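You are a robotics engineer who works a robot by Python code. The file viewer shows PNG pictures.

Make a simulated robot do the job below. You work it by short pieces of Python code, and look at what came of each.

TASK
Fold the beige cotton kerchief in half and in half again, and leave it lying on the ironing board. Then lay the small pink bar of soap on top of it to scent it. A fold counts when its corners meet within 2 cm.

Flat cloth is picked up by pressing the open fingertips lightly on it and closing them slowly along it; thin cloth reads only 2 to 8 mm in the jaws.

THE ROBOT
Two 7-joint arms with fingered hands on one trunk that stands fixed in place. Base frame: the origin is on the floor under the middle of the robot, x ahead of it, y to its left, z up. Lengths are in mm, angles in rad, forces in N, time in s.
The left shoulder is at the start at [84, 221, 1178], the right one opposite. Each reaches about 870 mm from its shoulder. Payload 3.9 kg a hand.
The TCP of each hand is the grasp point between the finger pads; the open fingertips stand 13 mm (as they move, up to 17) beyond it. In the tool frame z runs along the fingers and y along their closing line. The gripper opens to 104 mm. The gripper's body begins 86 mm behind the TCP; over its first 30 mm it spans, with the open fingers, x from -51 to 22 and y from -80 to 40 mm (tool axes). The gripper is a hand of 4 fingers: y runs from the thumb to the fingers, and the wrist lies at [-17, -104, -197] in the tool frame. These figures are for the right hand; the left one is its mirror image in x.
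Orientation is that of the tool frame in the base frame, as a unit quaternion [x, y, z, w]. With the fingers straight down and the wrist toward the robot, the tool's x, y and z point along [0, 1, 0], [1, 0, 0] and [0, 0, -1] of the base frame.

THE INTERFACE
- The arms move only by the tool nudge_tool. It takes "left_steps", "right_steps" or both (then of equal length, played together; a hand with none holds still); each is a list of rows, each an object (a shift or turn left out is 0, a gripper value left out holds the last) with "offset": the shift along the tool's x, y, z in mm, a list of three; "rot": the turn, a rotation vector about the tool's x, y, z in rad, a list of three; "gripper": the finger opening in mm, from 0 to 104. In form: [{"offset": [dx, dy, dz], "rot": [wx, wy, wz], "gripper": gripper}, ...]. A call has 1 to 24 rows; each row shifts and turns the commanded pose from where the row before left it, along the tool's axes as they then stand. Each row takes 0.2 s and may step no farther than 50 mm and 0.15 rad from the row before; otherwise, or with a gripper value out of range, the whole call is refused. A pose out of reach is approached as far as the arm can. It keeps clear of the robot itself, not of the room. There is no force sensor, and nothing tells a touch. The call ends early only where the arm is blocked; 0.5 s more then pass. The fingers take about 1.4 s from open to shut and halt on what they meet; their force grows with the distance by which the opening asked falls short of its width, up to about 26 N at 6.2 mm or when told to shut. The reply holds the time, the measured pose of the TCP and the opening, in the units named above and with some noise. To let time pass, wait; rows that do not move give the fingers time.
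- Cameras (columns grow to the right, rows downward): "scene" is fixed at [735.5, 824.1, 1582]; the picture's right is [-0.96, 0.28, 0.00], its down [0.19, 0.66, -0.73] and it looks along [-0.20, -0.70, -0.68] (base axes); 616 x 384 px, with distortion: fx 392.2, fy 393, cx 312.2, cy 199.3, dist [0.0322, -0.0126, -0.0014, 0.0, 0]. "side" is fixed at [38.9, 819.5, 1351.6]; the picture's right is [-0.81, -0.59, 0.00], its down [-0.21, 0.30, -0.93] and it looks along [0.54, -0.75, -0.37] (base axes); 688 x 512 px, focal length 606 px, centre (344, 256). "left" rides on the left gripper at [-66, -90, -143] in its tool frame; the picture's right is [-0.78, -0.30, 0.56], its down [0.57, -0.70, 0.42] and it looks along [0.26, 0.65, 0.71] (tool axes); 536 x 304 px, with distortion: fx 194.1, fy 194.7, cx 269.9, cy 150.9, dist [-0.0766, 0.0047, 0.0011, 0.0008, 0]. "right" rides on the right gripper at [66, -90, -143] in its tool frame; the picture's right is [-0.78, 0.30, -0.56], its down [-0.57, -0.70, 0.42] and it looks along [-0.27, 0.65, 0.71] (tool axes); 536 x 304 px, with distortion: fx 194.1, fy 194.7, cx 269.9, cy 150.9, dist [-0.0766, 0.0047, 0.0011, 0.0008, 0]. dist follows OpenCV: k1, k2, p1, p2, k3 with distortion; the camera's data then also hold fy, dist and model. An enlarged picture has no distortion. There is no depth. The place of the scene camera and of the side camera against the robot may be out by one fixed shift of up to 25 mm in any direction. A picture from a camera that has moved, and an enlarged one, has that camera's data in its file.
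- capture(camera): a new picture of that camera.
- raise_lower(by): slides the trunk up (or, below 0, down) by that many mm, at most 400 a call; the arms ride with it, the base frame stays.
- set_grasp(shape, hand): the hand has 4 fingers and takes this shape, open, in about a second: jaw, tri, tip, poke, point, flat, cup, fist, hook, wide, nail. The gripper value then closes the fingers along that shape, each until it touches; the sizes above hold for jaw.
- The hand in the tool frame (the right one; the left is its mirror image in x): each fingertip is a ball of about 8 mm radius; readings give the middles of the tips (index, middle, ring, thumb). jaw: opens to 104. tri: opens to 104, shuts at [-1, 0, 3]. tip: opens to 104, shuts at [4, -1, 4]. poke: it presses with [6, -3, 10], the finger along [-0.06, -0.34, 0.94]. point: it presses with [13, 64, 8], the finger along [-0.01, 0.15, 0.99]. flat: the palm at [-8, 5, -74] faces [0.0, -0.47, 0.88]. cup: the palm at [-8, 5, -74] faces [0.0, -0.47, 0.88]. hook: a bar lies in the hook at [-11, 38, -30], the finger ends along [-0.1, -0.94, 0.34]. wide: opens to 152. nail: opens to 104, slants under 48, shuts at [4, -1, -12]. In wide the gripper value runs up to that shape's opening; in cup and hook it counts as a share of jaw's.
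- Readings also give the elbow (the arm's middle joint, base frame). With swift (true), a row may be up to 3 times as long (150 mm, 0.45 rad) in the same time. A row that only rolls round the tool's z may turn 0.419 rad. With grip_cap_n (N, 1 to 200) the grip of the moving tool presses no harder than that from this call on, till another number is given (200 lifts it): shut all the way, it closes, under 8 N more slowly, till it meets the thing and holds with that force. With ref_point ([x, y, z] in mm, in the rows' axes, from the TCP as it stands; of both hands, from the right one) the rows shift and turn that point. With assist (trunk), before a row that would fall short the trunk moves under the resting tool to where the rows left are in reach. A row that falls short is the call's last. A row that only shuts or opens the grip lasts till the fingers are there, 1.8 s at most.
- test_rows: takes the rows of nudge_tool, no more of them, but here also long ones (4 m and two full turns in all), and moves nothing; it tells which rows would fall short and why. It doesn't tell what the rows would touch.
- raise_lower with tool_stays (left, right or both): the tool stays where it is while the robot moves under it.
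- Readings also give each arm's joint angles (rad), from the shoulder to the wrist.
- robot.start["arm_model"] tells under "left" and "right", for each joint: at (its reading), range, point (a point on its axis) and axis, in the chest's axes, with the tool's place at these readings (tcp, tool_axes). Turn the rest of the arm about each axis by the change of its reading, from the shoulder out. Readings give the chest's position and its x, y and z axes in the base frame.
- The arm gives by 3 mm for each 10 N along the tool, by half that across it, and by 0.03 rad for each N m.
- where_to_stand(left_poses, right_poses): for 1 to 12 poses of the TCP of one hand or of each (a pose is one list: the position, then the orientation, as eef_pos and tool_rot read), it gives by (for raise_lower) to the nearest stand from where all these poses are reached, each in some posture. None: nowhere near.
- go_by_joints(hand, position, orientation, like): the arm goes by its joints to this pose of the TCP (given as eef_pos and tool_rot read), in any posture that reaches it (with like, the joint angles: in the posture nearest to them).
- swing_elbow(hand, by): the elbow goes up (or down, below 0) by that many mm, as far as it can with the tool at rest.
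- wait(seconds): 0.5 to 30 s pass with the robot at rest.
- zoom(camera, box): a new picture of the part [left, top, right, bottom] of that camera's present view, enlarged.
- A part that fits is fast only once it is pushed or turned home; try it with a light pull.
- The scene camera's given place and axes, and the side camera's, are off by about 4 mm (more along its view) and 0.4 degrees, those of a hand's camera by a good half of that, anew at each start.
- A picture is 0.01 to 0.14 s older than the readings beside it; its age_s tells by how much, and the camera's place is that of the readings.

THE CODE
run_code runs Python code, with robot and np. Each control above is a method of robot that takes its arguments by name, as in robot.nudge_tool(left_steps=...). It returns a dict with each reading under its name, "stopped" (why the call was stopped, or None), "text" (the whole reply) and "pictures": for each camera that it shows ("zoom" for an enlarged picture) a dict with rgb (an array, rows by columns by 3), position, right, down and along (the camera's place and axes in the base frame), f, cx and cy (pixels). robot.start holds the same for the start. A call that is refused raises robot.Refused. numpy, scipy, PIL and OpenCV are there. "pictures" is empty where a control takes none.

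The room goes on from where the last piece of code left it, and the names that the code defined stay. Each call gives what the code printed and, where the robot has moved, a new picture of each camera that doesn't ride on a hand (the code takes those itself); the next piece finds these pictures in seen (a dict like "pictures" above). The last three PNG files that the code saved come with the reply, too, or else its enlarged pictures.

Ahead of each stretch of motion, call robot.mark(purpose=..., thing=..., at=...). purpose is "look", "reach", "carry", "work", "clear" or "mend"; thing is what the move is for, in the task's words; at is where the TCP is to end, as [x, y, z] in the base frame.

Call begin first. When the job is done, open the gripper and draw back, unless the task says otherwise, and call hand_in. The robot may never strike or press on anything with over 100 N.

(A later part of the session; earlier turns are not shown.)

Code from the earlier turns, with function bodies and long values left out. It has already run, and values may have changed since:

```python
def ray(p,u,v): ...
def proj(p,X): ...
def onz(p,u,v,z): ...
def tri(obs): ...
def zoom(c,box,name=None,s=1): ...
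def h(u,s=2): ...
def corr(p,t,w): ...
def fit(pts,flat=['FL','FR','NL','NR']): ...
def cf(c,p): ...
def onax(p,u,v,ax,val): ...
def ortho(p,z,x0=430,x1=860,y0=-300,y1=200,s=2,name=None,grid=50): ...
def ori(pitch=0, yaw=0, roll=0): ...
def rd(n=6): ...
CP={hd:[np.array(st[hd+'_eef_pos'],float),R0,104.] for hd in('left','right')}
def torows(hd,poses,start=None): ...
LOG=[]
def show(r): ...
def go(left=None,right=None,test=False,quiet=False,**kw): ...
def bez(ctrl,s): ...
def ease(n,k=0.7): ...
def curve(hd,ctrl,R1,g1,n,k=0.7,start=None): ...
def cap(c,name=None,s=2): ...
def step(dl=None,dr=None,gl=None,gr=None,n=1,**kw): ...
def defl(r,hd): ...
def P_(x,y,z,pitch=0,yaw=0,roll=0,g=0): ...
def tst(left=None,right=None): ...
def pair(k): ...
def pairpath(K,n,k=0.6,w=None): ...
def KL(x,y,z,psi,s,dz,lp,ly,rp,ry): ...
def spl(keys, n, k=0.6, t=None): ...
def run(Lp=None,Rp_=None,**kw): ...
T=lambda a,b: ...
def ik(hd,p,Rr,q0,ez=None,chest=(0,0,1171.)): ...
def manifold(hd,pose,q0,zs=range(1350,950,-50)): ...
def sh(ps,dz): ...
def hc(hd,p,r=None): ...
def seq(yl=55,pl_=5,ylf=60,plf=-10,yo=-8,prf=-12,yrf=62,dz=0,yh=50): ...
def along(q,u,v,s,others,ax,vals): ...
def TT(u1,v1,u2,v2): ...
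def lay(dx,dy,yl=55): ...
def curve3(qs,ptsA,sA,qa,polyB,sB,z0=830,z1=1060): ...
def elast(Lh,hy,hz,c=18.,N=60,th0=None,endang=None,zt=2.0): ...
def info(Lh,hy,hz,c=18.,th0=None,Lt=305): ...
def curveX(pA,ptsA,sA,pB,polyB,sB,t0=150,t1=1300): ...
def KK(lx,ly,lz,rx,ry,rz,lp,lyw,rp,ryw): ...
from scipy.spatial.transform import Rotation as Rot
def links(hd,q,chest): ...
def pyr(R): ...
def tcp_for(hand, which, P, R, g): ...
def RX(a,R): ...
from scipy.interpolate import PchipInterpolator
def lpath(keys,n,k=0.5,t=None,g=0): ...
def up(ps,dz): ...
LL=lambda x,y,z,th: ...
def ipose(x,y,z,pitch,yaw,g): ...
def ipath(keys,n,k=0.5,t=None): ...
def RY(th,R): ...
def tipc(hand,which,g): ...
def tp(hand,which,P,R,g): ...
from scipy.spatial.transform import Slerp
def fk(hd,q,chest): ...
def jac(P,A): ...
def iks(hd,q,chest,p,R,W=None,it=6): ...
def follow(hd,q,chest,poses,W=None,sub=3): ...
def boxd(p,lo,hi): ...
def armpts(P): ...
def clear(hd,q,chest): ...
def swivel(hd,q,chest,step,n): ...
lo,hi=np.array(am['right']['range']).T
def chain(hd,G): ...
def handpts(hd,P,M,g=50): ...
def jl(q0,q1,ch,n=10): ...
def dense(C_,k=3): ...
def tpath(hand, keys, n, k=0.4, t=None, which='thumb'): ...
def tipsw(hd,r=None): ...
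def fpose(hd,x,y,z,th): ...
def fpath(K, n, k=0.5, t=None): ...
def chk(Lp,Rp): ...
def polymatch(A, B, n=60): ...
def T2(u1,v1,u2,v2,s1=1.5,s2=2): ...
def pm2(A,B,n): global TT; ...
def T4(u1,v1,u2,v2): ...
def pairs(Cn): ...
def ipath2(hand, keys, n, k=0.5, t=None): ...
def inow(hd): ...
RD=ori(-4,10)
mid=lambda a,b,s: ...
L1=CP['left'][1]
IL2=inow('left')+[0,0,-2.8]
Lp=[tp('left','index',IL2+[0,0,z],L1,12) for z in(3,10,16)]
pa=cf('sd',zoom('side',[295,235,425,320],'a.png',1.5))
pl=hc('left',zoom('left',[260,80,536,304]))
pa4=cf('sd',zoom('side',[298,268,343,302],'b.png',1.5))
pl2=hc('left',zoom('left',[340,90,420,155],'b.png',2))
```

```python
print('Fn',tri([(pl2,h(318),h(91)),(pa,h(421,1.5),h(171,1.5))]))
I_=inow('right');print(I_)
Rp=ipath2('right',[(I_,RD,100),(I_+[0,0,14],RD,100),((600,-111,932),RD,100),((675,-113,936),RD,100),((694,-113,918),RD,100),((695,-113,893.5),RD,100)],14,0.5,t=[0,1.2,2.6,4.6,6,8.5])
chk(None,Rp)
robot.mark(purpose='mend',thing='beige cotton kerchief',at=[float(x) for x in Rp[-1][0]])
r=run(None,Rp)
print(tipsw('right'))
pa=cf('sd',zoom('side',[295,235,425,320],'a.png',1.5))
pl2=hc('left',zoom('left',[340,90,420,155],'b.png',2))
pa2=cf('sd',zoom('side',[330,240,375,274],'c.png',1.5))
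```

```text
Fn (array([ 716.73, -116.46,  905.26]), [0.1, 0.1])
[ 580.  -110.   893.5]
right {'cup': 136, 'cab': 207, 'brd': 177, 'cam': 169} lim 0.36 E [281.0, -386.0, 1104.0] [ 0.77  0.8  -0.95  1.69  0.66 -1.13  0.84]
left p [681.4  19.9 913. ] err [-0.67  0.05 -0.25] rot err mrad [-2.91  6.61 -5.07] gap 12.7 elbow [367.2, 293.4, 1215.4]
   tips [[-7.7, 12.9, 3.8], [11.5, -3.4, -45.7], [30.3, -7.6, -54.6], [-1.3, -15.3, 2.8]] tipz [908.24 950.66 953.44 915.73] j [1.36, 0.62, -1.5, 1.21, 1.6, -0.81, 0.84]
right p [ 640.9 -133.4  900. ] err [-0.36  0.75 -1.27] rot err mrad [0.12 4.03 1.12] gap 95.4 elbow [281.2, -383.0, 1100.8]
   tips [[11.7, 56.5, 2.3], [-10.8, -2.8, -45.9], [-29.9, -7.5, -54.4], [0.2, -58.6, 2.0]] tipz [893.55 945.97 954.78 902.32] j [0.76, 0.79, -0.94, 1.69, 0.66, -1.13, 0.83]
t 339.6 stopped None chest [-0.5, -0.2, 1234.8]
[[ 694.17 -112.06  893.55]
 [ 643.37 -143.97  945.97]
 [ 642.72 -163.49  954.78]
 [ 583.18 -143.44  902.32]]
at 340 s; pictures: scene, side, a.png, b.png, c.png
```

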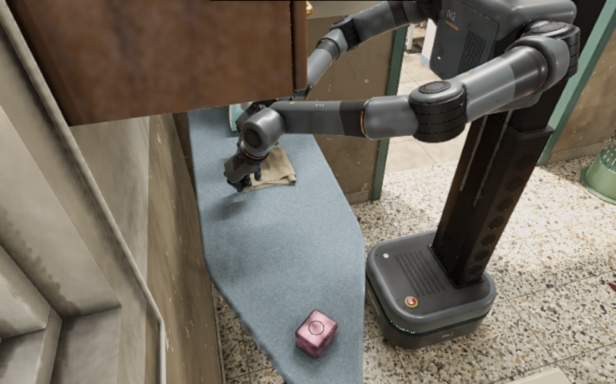

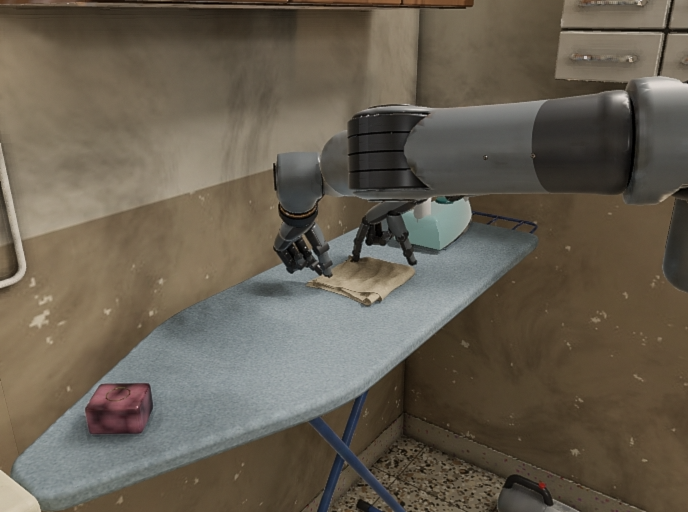

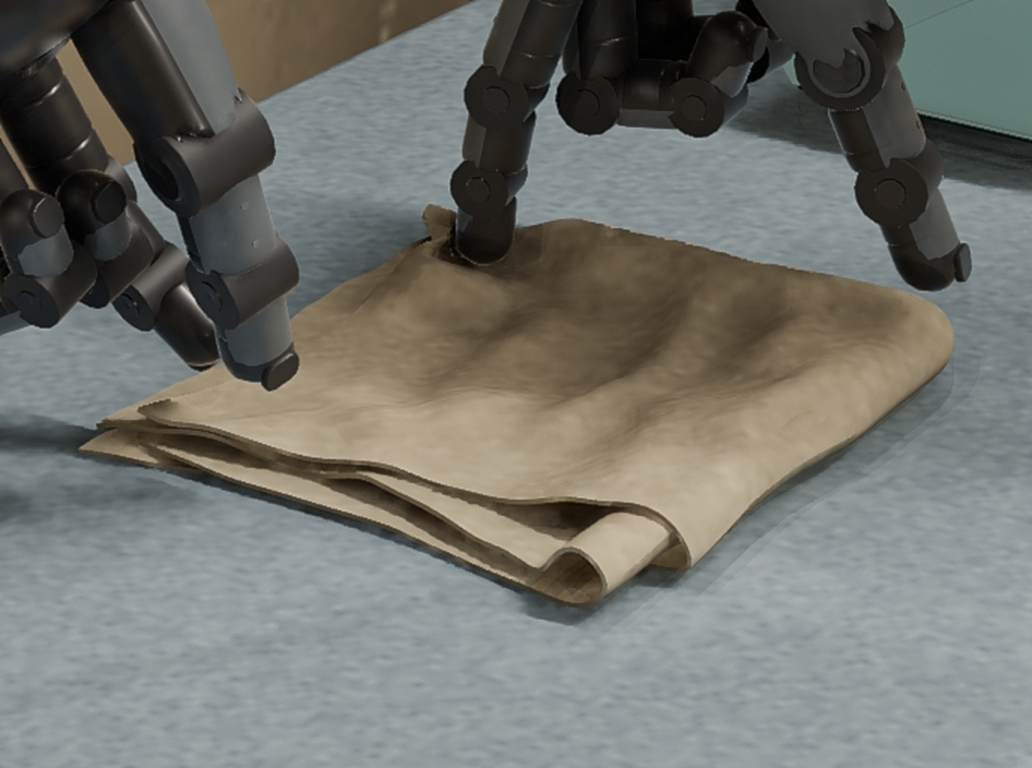

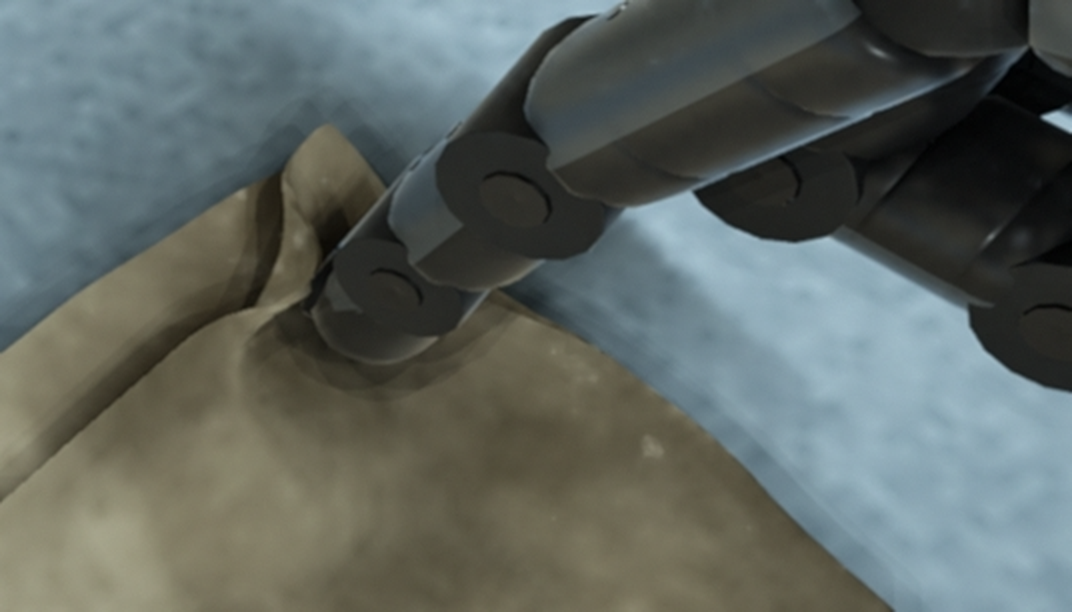

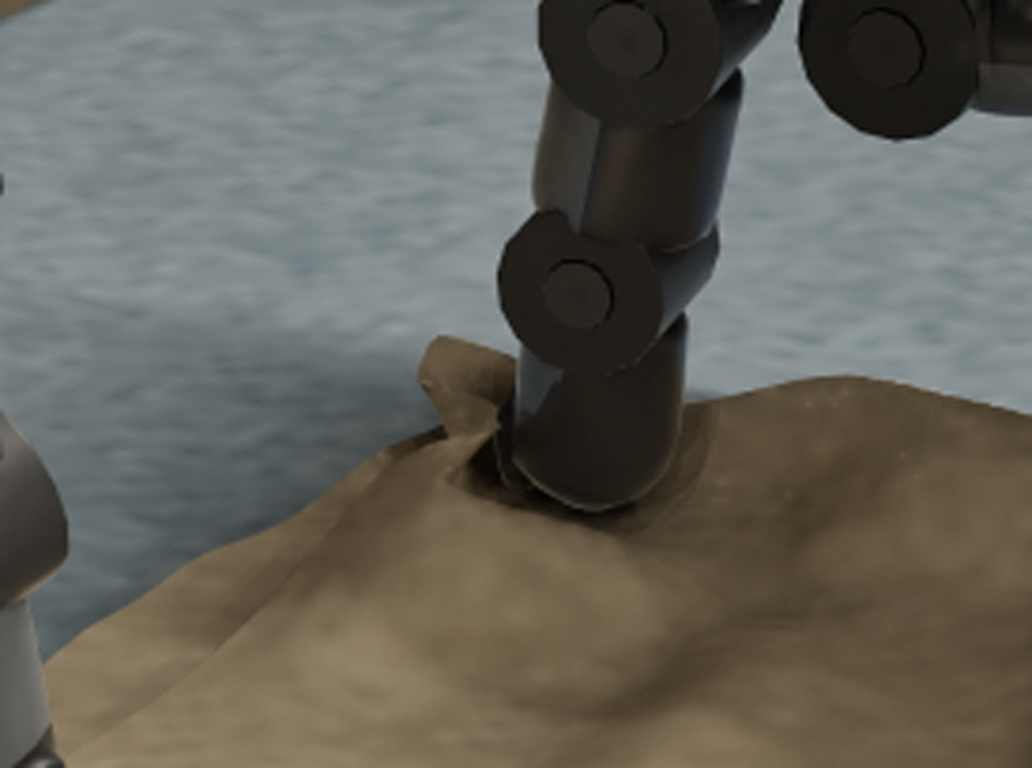

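```python
print('Fn pressed',tri([(pl2,h(328),h(123)),(pa2,h(440,1.5),h(336,1.5))]))
I_=inow('right')
Rp=[tp('right','index',I_+d,RD,100) for d in([-1,0,-1],[-4,0,-1],[-7,0,-1],[-8,0,2],[-8,0,14],[-10,0,32],[-13,0,44])]
robot.mark(purpose='mend',thing='beige cotton kerchief',at=[float(x) for x in Rp[-1][0]])
r=run(None,Rp)
pa=cf('sd',zoom('side',[295,235,425,320],'a.png',1.5))
pl2=hc('left',zoom('left',[340,90,420,155],'b.png',2))
pa2=cf('sd',zoom('side',[330,240,375,274],'c.png',1.5))
```

```text
Fn pressed (array([ 716.75, -121.34,  894.56]), [0.7, 0.7])
left p [681.5  19.8 913. ] err [-0.57 -0.05 -0.25] rot err mrad [-2.91  6.61 -5.07] gap 12.7 elbow [367.2, 293.4, 1215.4]
   tips [[-7.7, 12.9, 3.8], [11.5, -3.4, -45.7], [30.3, -7.6, -54.6], [-1.3, -15.3, 2.8]] tipz [908.24 950.66 953.44 915.73] j [1.36, 0.62, -1.5, 1.21, 1.6, -0.81, 0.84]
right p [ 627.7 -133.   945.7] err [-0.56  1.15  0.43] rot err mrad [0.12 4.03 1.12] gap 95.4 elbow [279.9, -397.9, 1121.7]
   tips [[11.7, 56.5, 2.3], [-10.8, -2.8, -45.9], [-29.9, -7.5, -54.4], [0.2, -58.6, 2.0]] tipz [ 939.25  991.67 1000.48  948.02] j [0.79, 0.85, -0.9, 1.81, 0.72, -1.23, 0.85]
t 341.6 stopped None chest [-0.4, -0.2, 1234.9]
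at 342 s; pictures: scene, side, a.png, b.png, c.png
```

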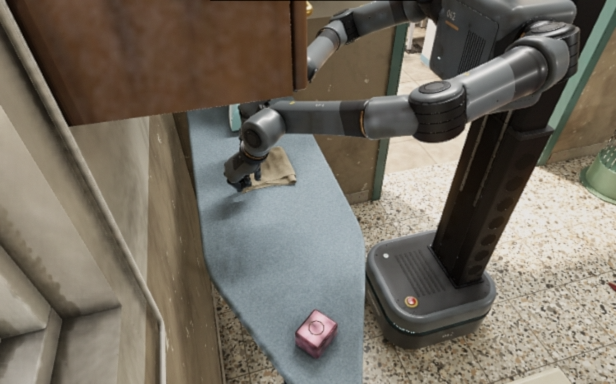

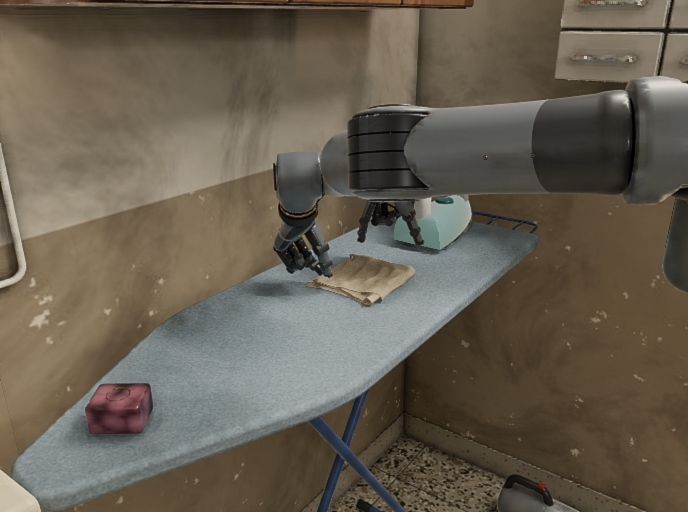

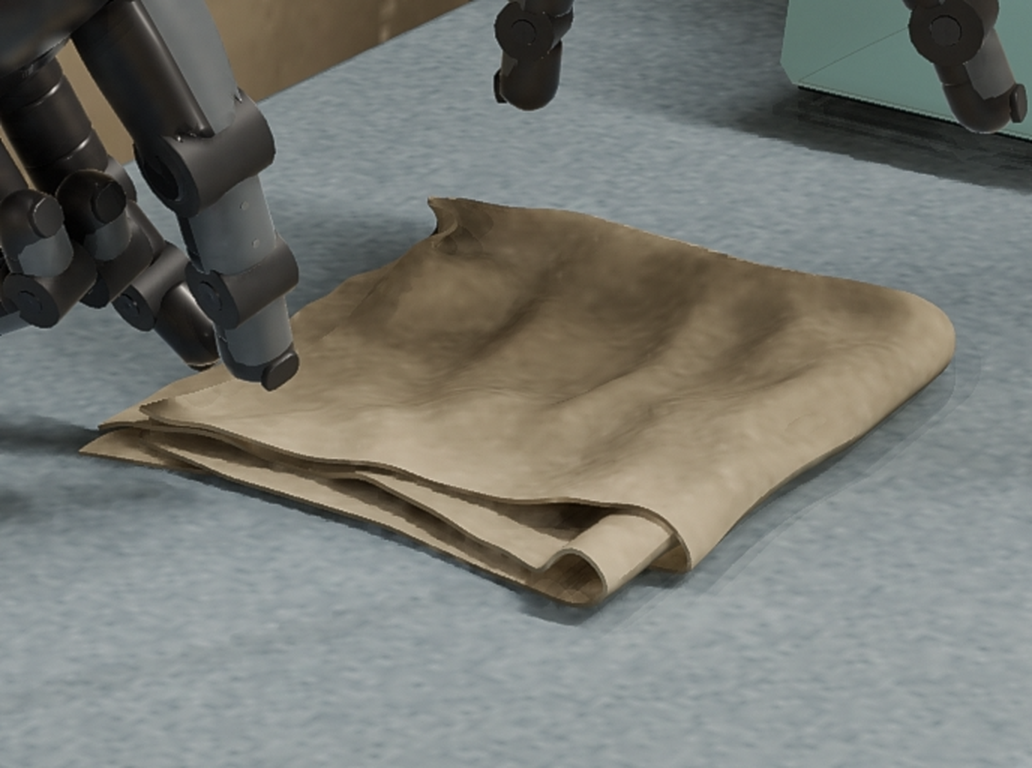

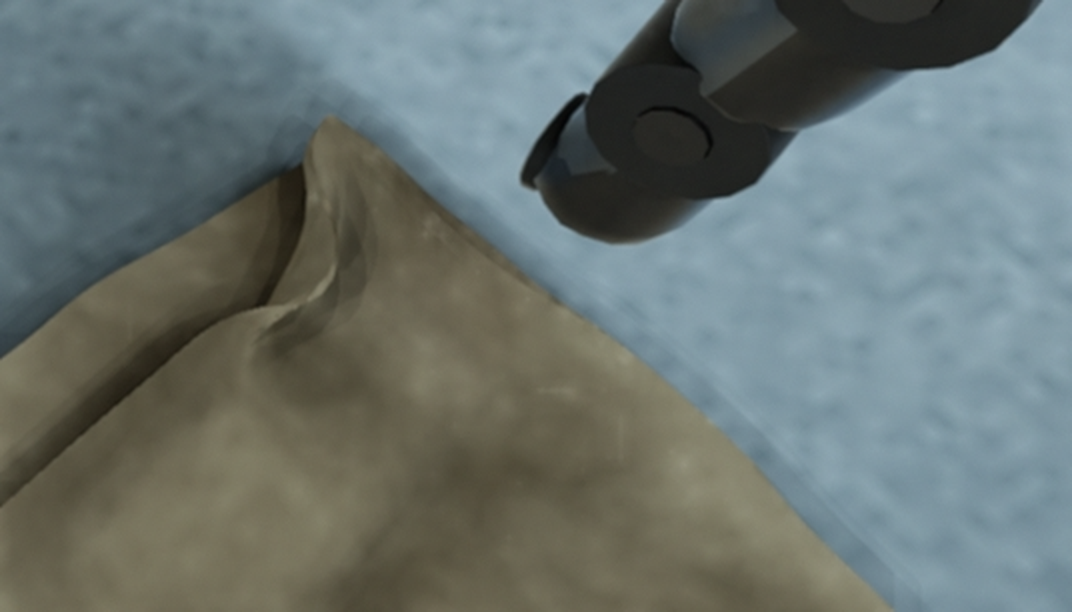

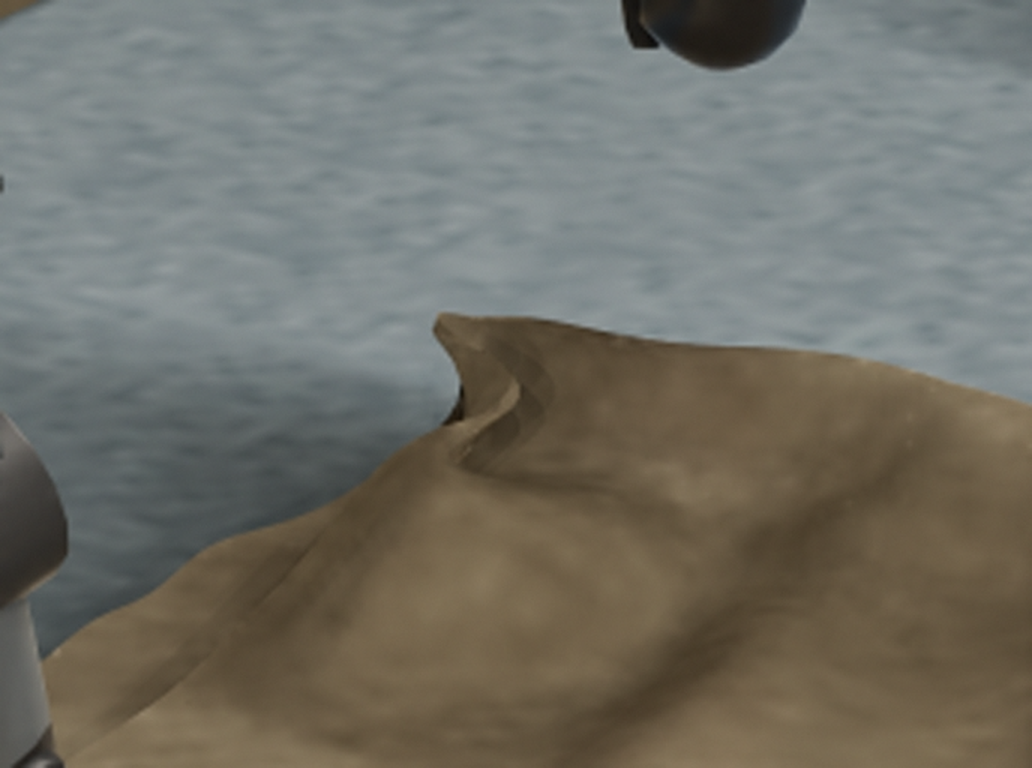

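```python
print('Fn',tri([(pl2,h(330),h(116)),(pa2,h(438,1.5),h(314,1.5))]))
I_=inow('right')
Rp=ipath2('right',[(I_,RD,100),((704,-117,926),RD,100),((711.5,-118,908),RD,100),((711.5,-118,891.5),RD,100)],7,0.6,t=[0,1,2,3.4])
Rp+=[Rp[-1]]
RE=ori(0,30)
Rp+=ipath2('right',[((711.5,-118,891.5),RD,100),((711,-118,915),RD,100),((695,-128,955),mid(RD,RE,.5),80),((660,-145,975),RE,50)],9,0.5,t=[0,1.3,2.6,4])
chk(None,Rp)
robot.mark(purpose='mend',thing='beige cotton kerchief',at=[float(x) for x in Rp[6][0]])
r=run(None,Rp[:8])
print(tipsw('right')[0])
z=zoom('side',[330,240,375,274],'a.png',1.5)
robot.mark(purpose='clear',thing='beige cotton kerchief',at=[float(x) for x in Rp[-1][0]])
r=run(None,Rp[8:])
pl2=hc('left',zoom('left',[340,90,420,155]))
pa2=cf('sd',zoom('side',[330,240,375,274],'b.png',1.5))
pr=hc('right',zoom('right',[130,70,330,280],'c.png',2))
```

```text
Fn (array([ 716.61, -120.71,  896.92]), [0.6, 0.6])
right {'cup': 110, 'cab': 174, 'brd': 175, 'cam': 167} lim 0.69 E [263.0, -431.0, 1148.0] [ 0.78  1.01 -0.8   1.83  1.03 -1.03  0.38]
left p [681.3  19.9 913.1] err [-0.77  0.05 -0.15] rot err mrad [-2.91  6.61 -5.07] gap 12.7 elbow [367.2, 293.4, 1215.4]
   tips [[-7.7, 12.9, 3.8], [11.5, -3.4, -45.7], [30.3, -7.6, -54.6], [-1.3, -15.3, 2.8]] tipz [908.34 950.76 953.54 915.83] j [1.36, 0.62, -1.5, 1.21, 1.6, -0.81, 0.84]
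right p [ 657.6 -138.8  897.7] err [-0.16  0.35 -1.57] rot err mrad [0.12 4.03 1.12] gap 95.4 elbow [289.7, -377.2, 1104.9]
   tips [[11.7, 56.5, 2.3], [-10.8, -2.8, -45.9], [-29.9, -7.5, -54.4], [0.2, -58.6, 2.0]] tipz [891.25 943.67 952.48 900.02] j [0.79, 0.77, -0.94, 1.61, 0.69, -1.11, 0.79]
t 343.4 stopped None chest [-0.6, -0.2, 1234.9]
[ 710.87 -117.46  891.25]
left p [681.4  19.7 913. ] err [-0.67 -0.15 -0.25] rot err mrad [-2.91  6.61 -5.07] gap 12.7 elbow [367.2, 293.4, 1215.4]
   tips [[-7.7, 12.9, 3.8], [11.5, -3.4, -45.7], [30.3, -7.6, -54.6], [-1.3, -15.3, 2.8]] tipz [908.24 950.66 953.44 915.73] j [1.36, 0.62, -1.5, 1.21, 1.6, -0.81, 0.84]
right p [ 636.8 -168.1  976.5] err [ 0.51 -0.17 -2.3 ] rot err mrad [ 3.47 -2.    1.71] gap 58.0 elbow [261.8, -430.6, 1145.7]
   tips [[9.8, 34.2, 4.7], [-10.8, -2.8, -45.9], [-29.9, -7.5, -54.4], [-0.5, -38.6, 3.0]] tipz [ 971.94 1022.37 1030.81  973.37] j [0.78, 1.01, -0.81, 1.83, 1.02, -1.03, 0.38]
t 345.7 stopped None chest [-0.5, -0.3, 1235.1]
at 346 s; pictures: scene, side, a.png, b.png, c.png
```

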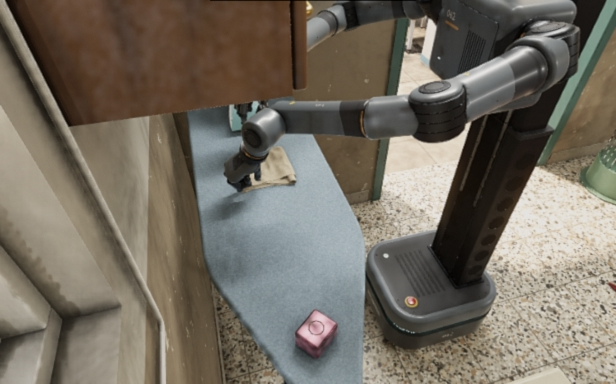

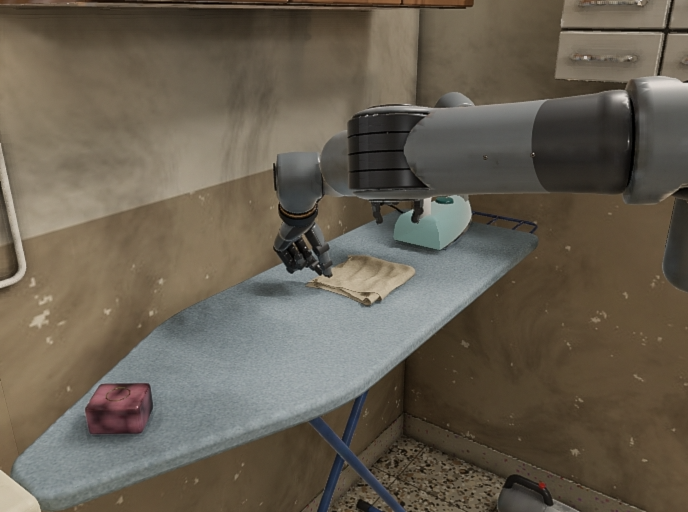

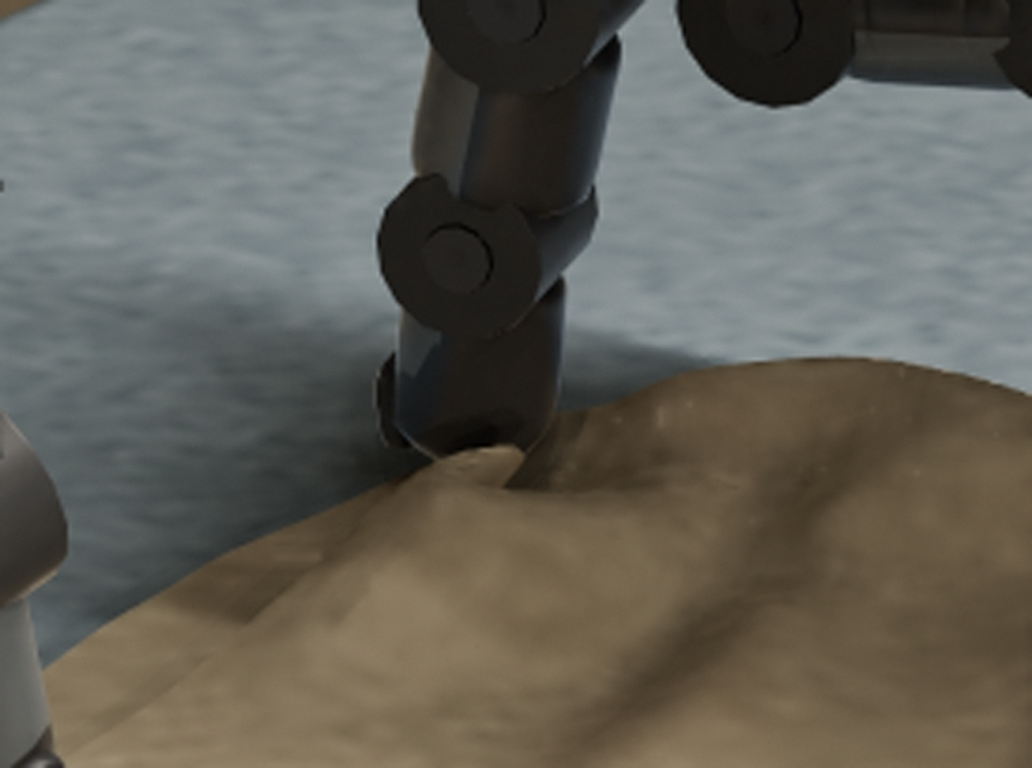

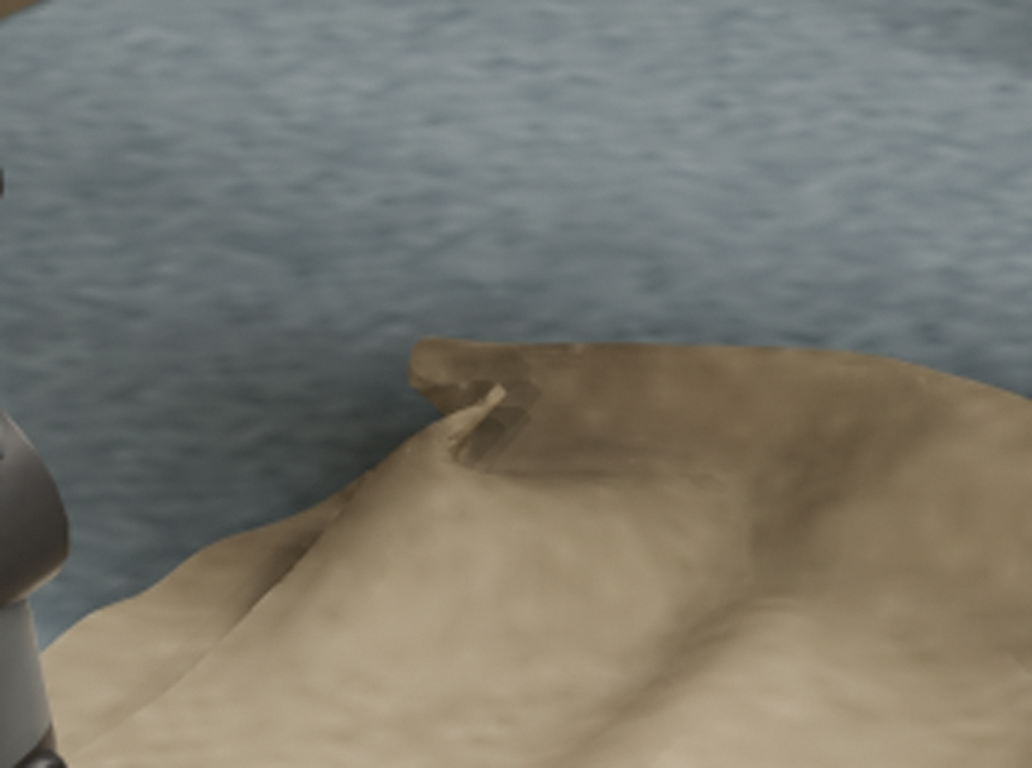

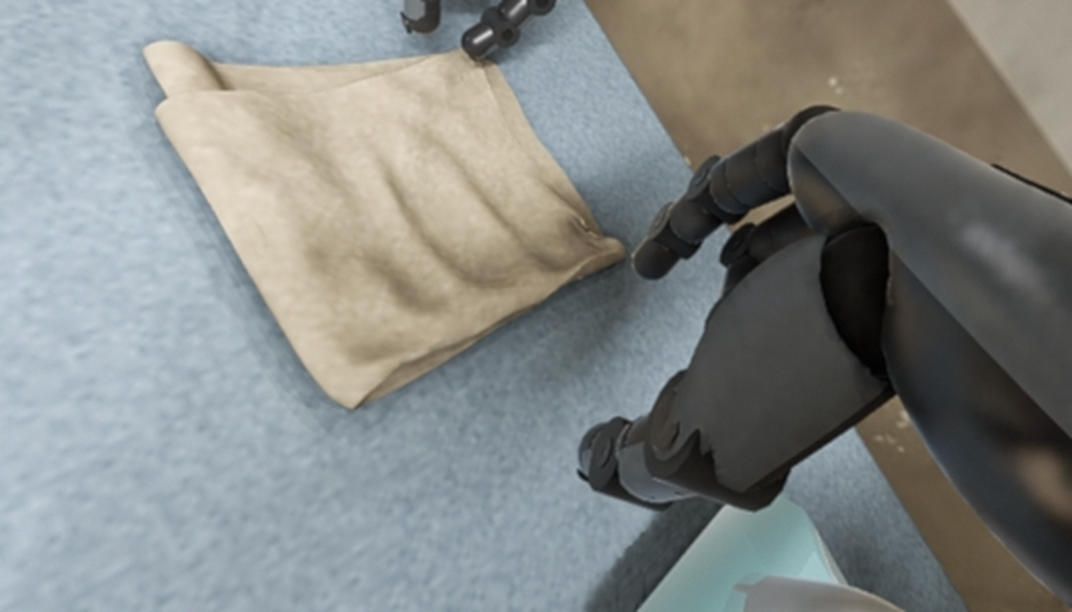

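```python
pr4=hc('right',zoom('right',[212,138,258,178],'a.png',2))
pl2=hc('left',zoom('left',[340,90,420,155],'b.png',2))
pa4=cf('sd',zoom('side',[298,268,343,302],'c.png',1.5))
print(np.round((proj(pr4,[[700,-122,886],[698,-124,886],[716,-121,892]])+.5)*2))
```

```text
[[721. 378.]
 [717. 403.]
 [860. 289.]]
at 346 s; pictures: a.png, b.png, c.png
```

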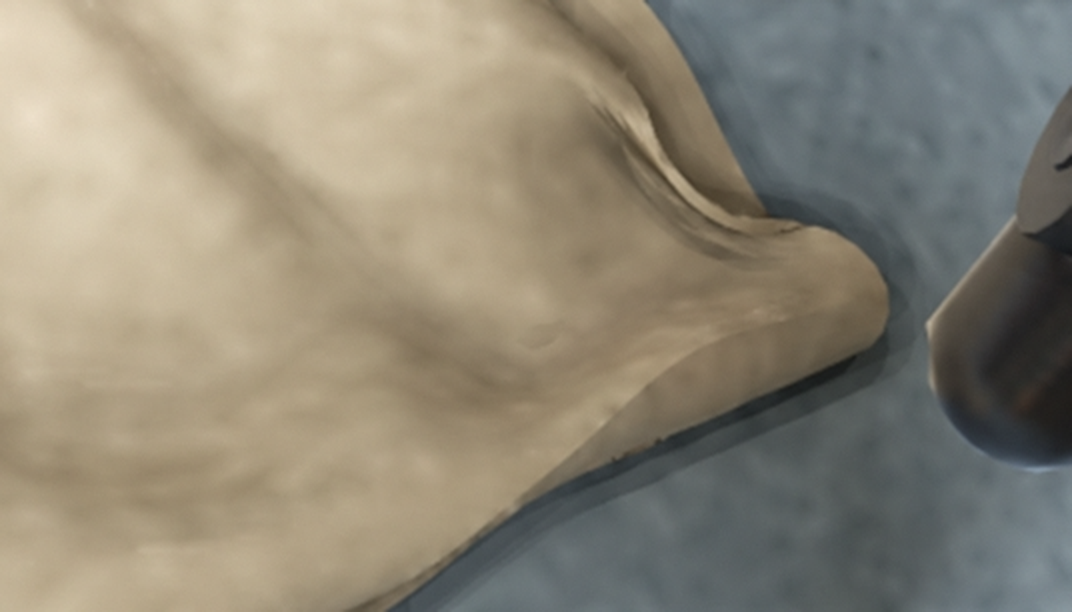

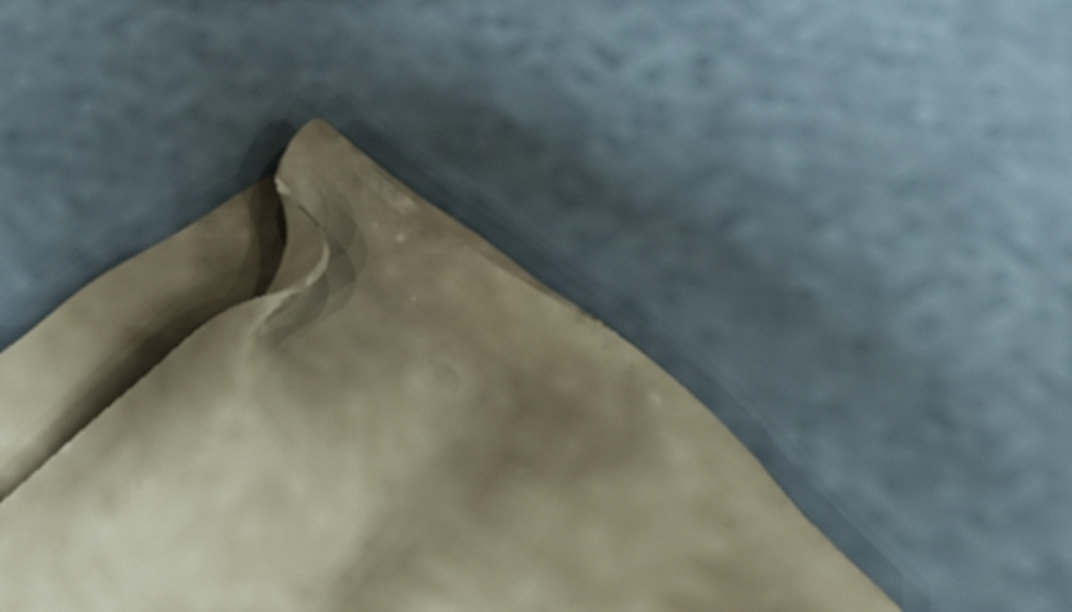

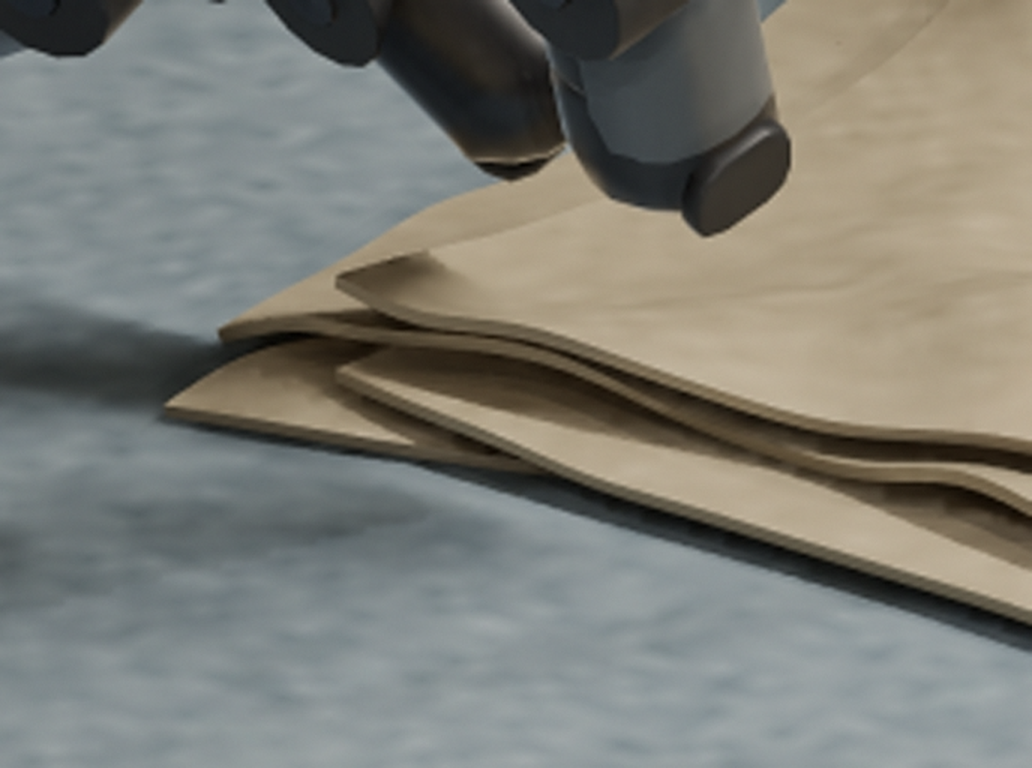

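```python
print('Fn',tri([(pl2,h(317),h(119)),(pr4,h(886),h(300)),(pa2,h(420,1.5),h(345,1.5))]))
print('Bhem pts',tri([(pl2,h(277),h(180)),(pr4,h(800),h(226))]),tri([(pl2,h(327),h(255)),(pr4,h(690),h(200)),(pa2,h(502,1.5),h(388,1.5))]))
pr5=hc('right',zoom('right',[195,70,245,110],'a.png',2))
pl5=hc('left',zoom('left',[255,135,315,200],'b.png',2))
for z in(891,892,893,894): print('Bn',np.round(onz(pa4,h(337,1.5),h(283,1.5),z),1))
```

```text
Fn (array([ 719.24, -122.77,  891.88]), [0.7, 0.8, 1.4])
Bhem pts (array([ 713.99, -112.73,  891.98]), [0.3, 0.3]) (array([ 700.17, -106.9 ,  897.55]), [0.5, 0.9, 0.4])
Bn [702.1  18.  891. ]
Bn [700.6  19.8 892. ]
Bn [699.2  21.5 893. ]
Bn [697.8  23.3 894. ]
at 346 s; pictures: a.png, b.png
```

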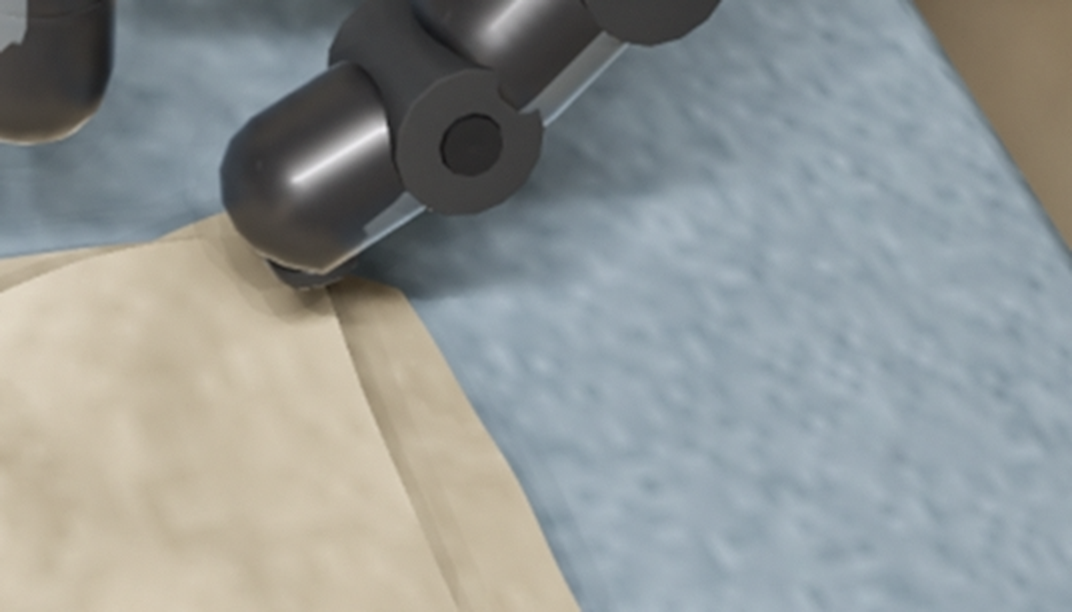

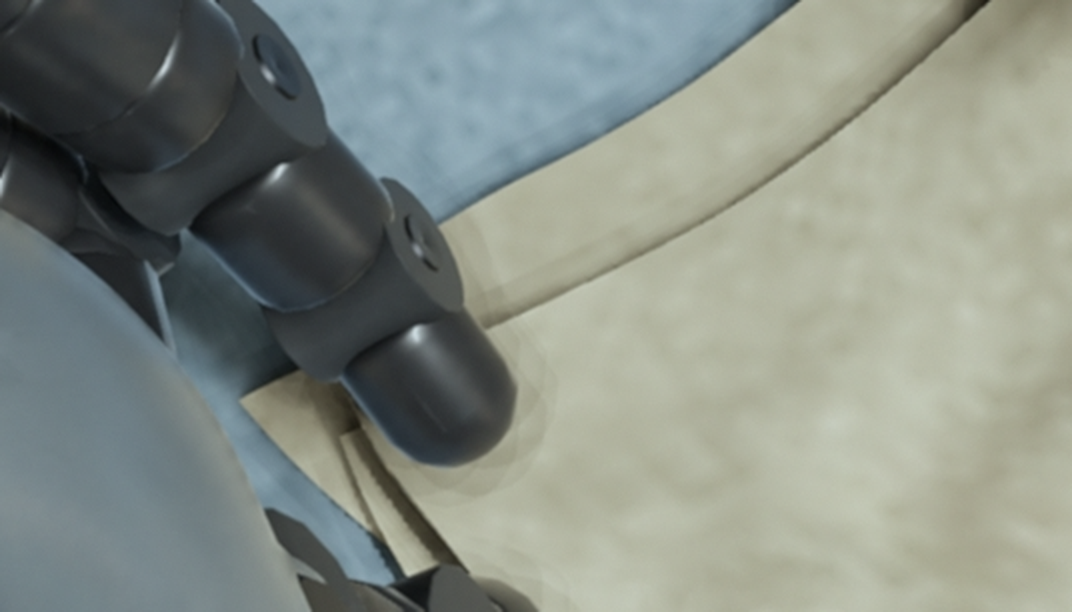

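```python
pa=cf('sd',zoom('side',[70,368,170,448],'a.png',1.5))
ps=cf('sc',zoom('scene',[280,300,355,365],'b.png',1.5))
```

```text
at 346 s; pictures: a.png, b.png
```

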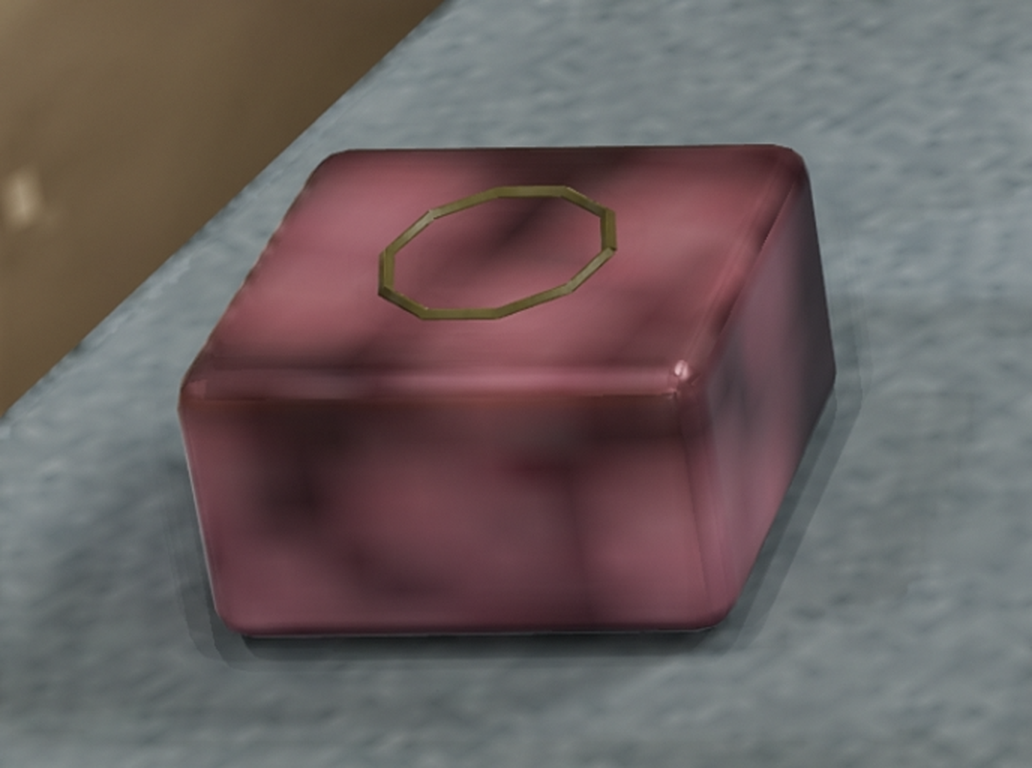

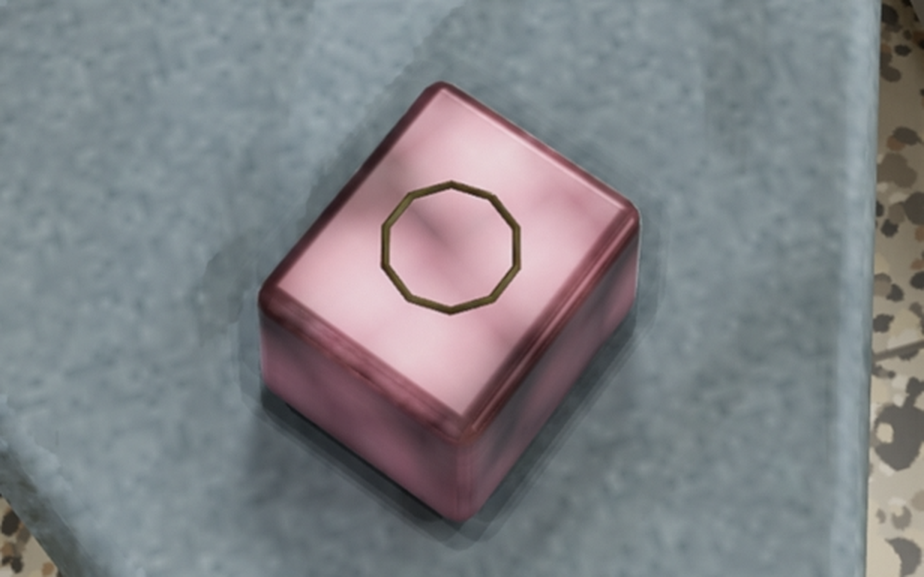

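```python
SC=TT(497,253,451,248);print(SC)
cs=np.array([onz(ps,h(u,1.5),h(v,1.5),917) for u,v in[(440,80),(641,210),(463,440),(257,298)]]);print(np.round(cs,1),np.linalg.norm(np.diff(np.vstack([cs,cs[:1]]),axis=0),axis=1))
d=(cs[3]-cs[0])+(cs[2]-cs[1]);syaw=np.degrees(np.arctan2(d[1],d[0]));print('yaw',syaw,cs.mean(0))
def gpath(keys,n,k=0.6,t=None):
    # keys: (tcp, Rotation, gap)
    P=np.array([np.r_[x[0],x[2]] for x in keys],float)
    if t is None: t=np.r_[0,np.cumsum(np.linalg.norm(np.diff(P[:,:3],axis=0),axis=1)+1e-3)]
    t=np.array(t,float);t/=t[-1];f=PchipInterpolator(t,P);S_=Slerp(t,Rot.concatenate([x[1] for x in keys]));out=[];gl=P[0,3];g1=P[-1,3]
    for e in np.minimum(ease(n,k),1):
        v=f(e);g=v[3]
        if e>1-1e-9: g=g1
        elif abs(g-gl)<3.2 or 1e-6<abs(g1-g)<3.2: g=gl
        gl=g;out.append((v[:3],S_(e),float(g)))
    return out
GS=ori(0,syaw);sx,sy=SC[0][:2]
Lp=gpath([(CP['left'][0],L1,12),((678,28,950),mid(L1,GS,.05),16),((660,125,1000),mid(L1,GS,.3),45),((643,340,1012),mid(L1,GS,.75),85),((sx-1,sy-6,975),GS,104)],19,0.6,t=[0,60,175,380,540])
Rp=gpath([(CP['right'][0],RE,50),((560,-175,1000),ori(12,12),50),((485,-195,990),ori(22,0),50)],19,0.6)
chk(Lp,Rp)
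go(Lp,Rp,test=True)
```

```text
(array([638.84, 475.21, 920.34]), [0.1, 0.1])
[[629.3 435.6 917. ]
 [598.3 476.1 917. ]
 [647.7 513.  917. ]
 [679.  472.8 917. ]] [51.1  61.71 50.92 62.05]
yaw 36.78746934230324 [638.59 474.38 917.  ]
left {'cup': 646, 'cab': 128, 'brd': 194, 'cam': 219} lim 0.69 E [219.0, 475.0, 1294.0] [ 1.35  1.49 -1.75  1.68  0.99 -0.86  1.48]
right {'cup': 96, 'cab': 175, 'brd': 239, 'cam': 230} lim 0.03 E [101.0, -485.0, 1112.0] [ 0.04  1.19 -0.65  2.48 -0.12 -1.13  1.33]
Traceback (most recent call last):
  File "code208", line 18, in <module>
    chk(Lp,Rp)
    ~~~^^^^^^^
  File "code174", line 18, in chk
    assert m['cup']>100 and m['cab']>90 and m['cam']>40
           ^^^^^^^^^^^^^^^^^^^^^^^^^^^^^^^^^^^^^^^^^^^^
AssertionError
at 346 s; pictures: none, as the robot has not moved
```

```python
r=LOG[-1]
for keys in([((560,-150,985),ori(15,10)),((440,-160,950),ori(50,0))],[((560,-140,975),ori(18,8)),((430,-150,930),ori(55,0))],[((555,-145,975),ori(25,5)),((420,-160,920),ori(62,-5))]):
    Rp=gpath([(CP['right'][0],RE,50)]+[(p,R,50) for p,R in keys],19,0.6)
    Q=np.array(follow('right',r['right_joint angles'],r['chest position'],Rp,sub=1));cl=[clear('right',q,r['chest position']) for q in Q]
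    print([c['cup'] for c in cl][::2],round(float(np.min(np.minimum(Q-lo,hi-Q))),2),cl[-1],np.round(Q[-1],2))
```

```text
[108, 107, 112, 125, 138, 149, 160, 168, 170, 170] 0.17 {'cup': 170, 'cab': 480, 'brd': 203, 'cam': 196, 'E': [18.0, -446.0, 1054.0]} [-0.27  0.95 -0.79  2.22 -1.31 -0.94  1.87]
[109, 112, 124, 146, 158, 168, 177, 180, 179, 179] 0.22 {'cup': 179, 'cab': 515, 'brd': 198, 'cam': 193, 'E': [21.0, -439.0, 1046.0]} [-0.25  0.92 -0.86  2.11 -1.5  -1.    2.02]
[109, 112, 131, 161, 177, 186, 190, 190, 191, 192] 0.26 {'cup': 192, 'cab': 546, 'brd': 201, 'cam': 190, 'E': [18.0, -426.0, 1033.0]} [-0.25  0.86 -0.9   1.99 -1.66 -1.15  2.12]
at 346 s; pictures: none, as the robot has not moved
```

```python
Rp=gpath([(CP['right'][0],RE,50),((560,-140,975),ori(18,8),50),((430,-150,935),ori(55,0),60)],19,0.6)
chk(Lp,Rp)
robot.mark(purpose='reach',thing='small pink bar of soap',at=[float(sx),float(sy),903.])
r=run(Lp,Rp)
pa4=cf('sd',zoom('side',[298,268,343,302],'a.png',1.5))
ps4=cf('sc',zoom('scene',[234,178,258,198],'b.png',1.5))
ps=cf('sc',zoom('scene',[225,138,310,200],'c.png',2))
```

```text
left {'cup': 646, 'cab': 128, 'brd': 194, 'cam': 219} lim 0.69 E [219.0, 475.0, 1294.0] [ 1.35  1.49 -1.75  1.68  0.99 -0.86  1.48]
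right {'cup': 109, 'cab': 180, 'brd': 187, 'cam': 180} lim 0.22 E [21.0, -440.0, 1047.0] [-0.25  0.93 -0.86  2.12 -1.49 -1.    2.  ]
left p [637.  470.  977.3] err [-0.84  0.79  2.3 ] rot err mrad [ 3.58  2.68 -9.29] gap 95.5 elbow [215.7, 475.7, 1292.4]
   tips [[-11.7, 57.8, 3.1], [11.5, -3.4, -45.7], [30.3, -7.6, -54.6], [0.5, -60.5, 0.6]] tipz [ 974.15 1023.05 1032.04  976.7 ] j [1.33, 1.5, -1.72, 1.68, 0.98, -0.86, 1.47]
right p [ 430.1 -148.4  935.4] err [0.1 1.6 0.4] rot err mrad [-1.25  3.55 -0.65] gap 59.0 elbow [23.1, -439.3, 1047.4]
   tips [[9.6, 35.7, 5.3], [-10.8, -2.8, -45.9], [-29.9, -7.5, -54.4], [-0.5, -38.6, 3.0]] tipz [961.5  959.59 960.67 902.13] j [-0.25, 0.92, -0.86, 2.12, -1.48, -1.0, 2.0]
t 350.7 stopped None chest [-0.9, 0.4, 1237.1]
at 352 s; pictures: scene, side, a.png, b.png, c.png
```

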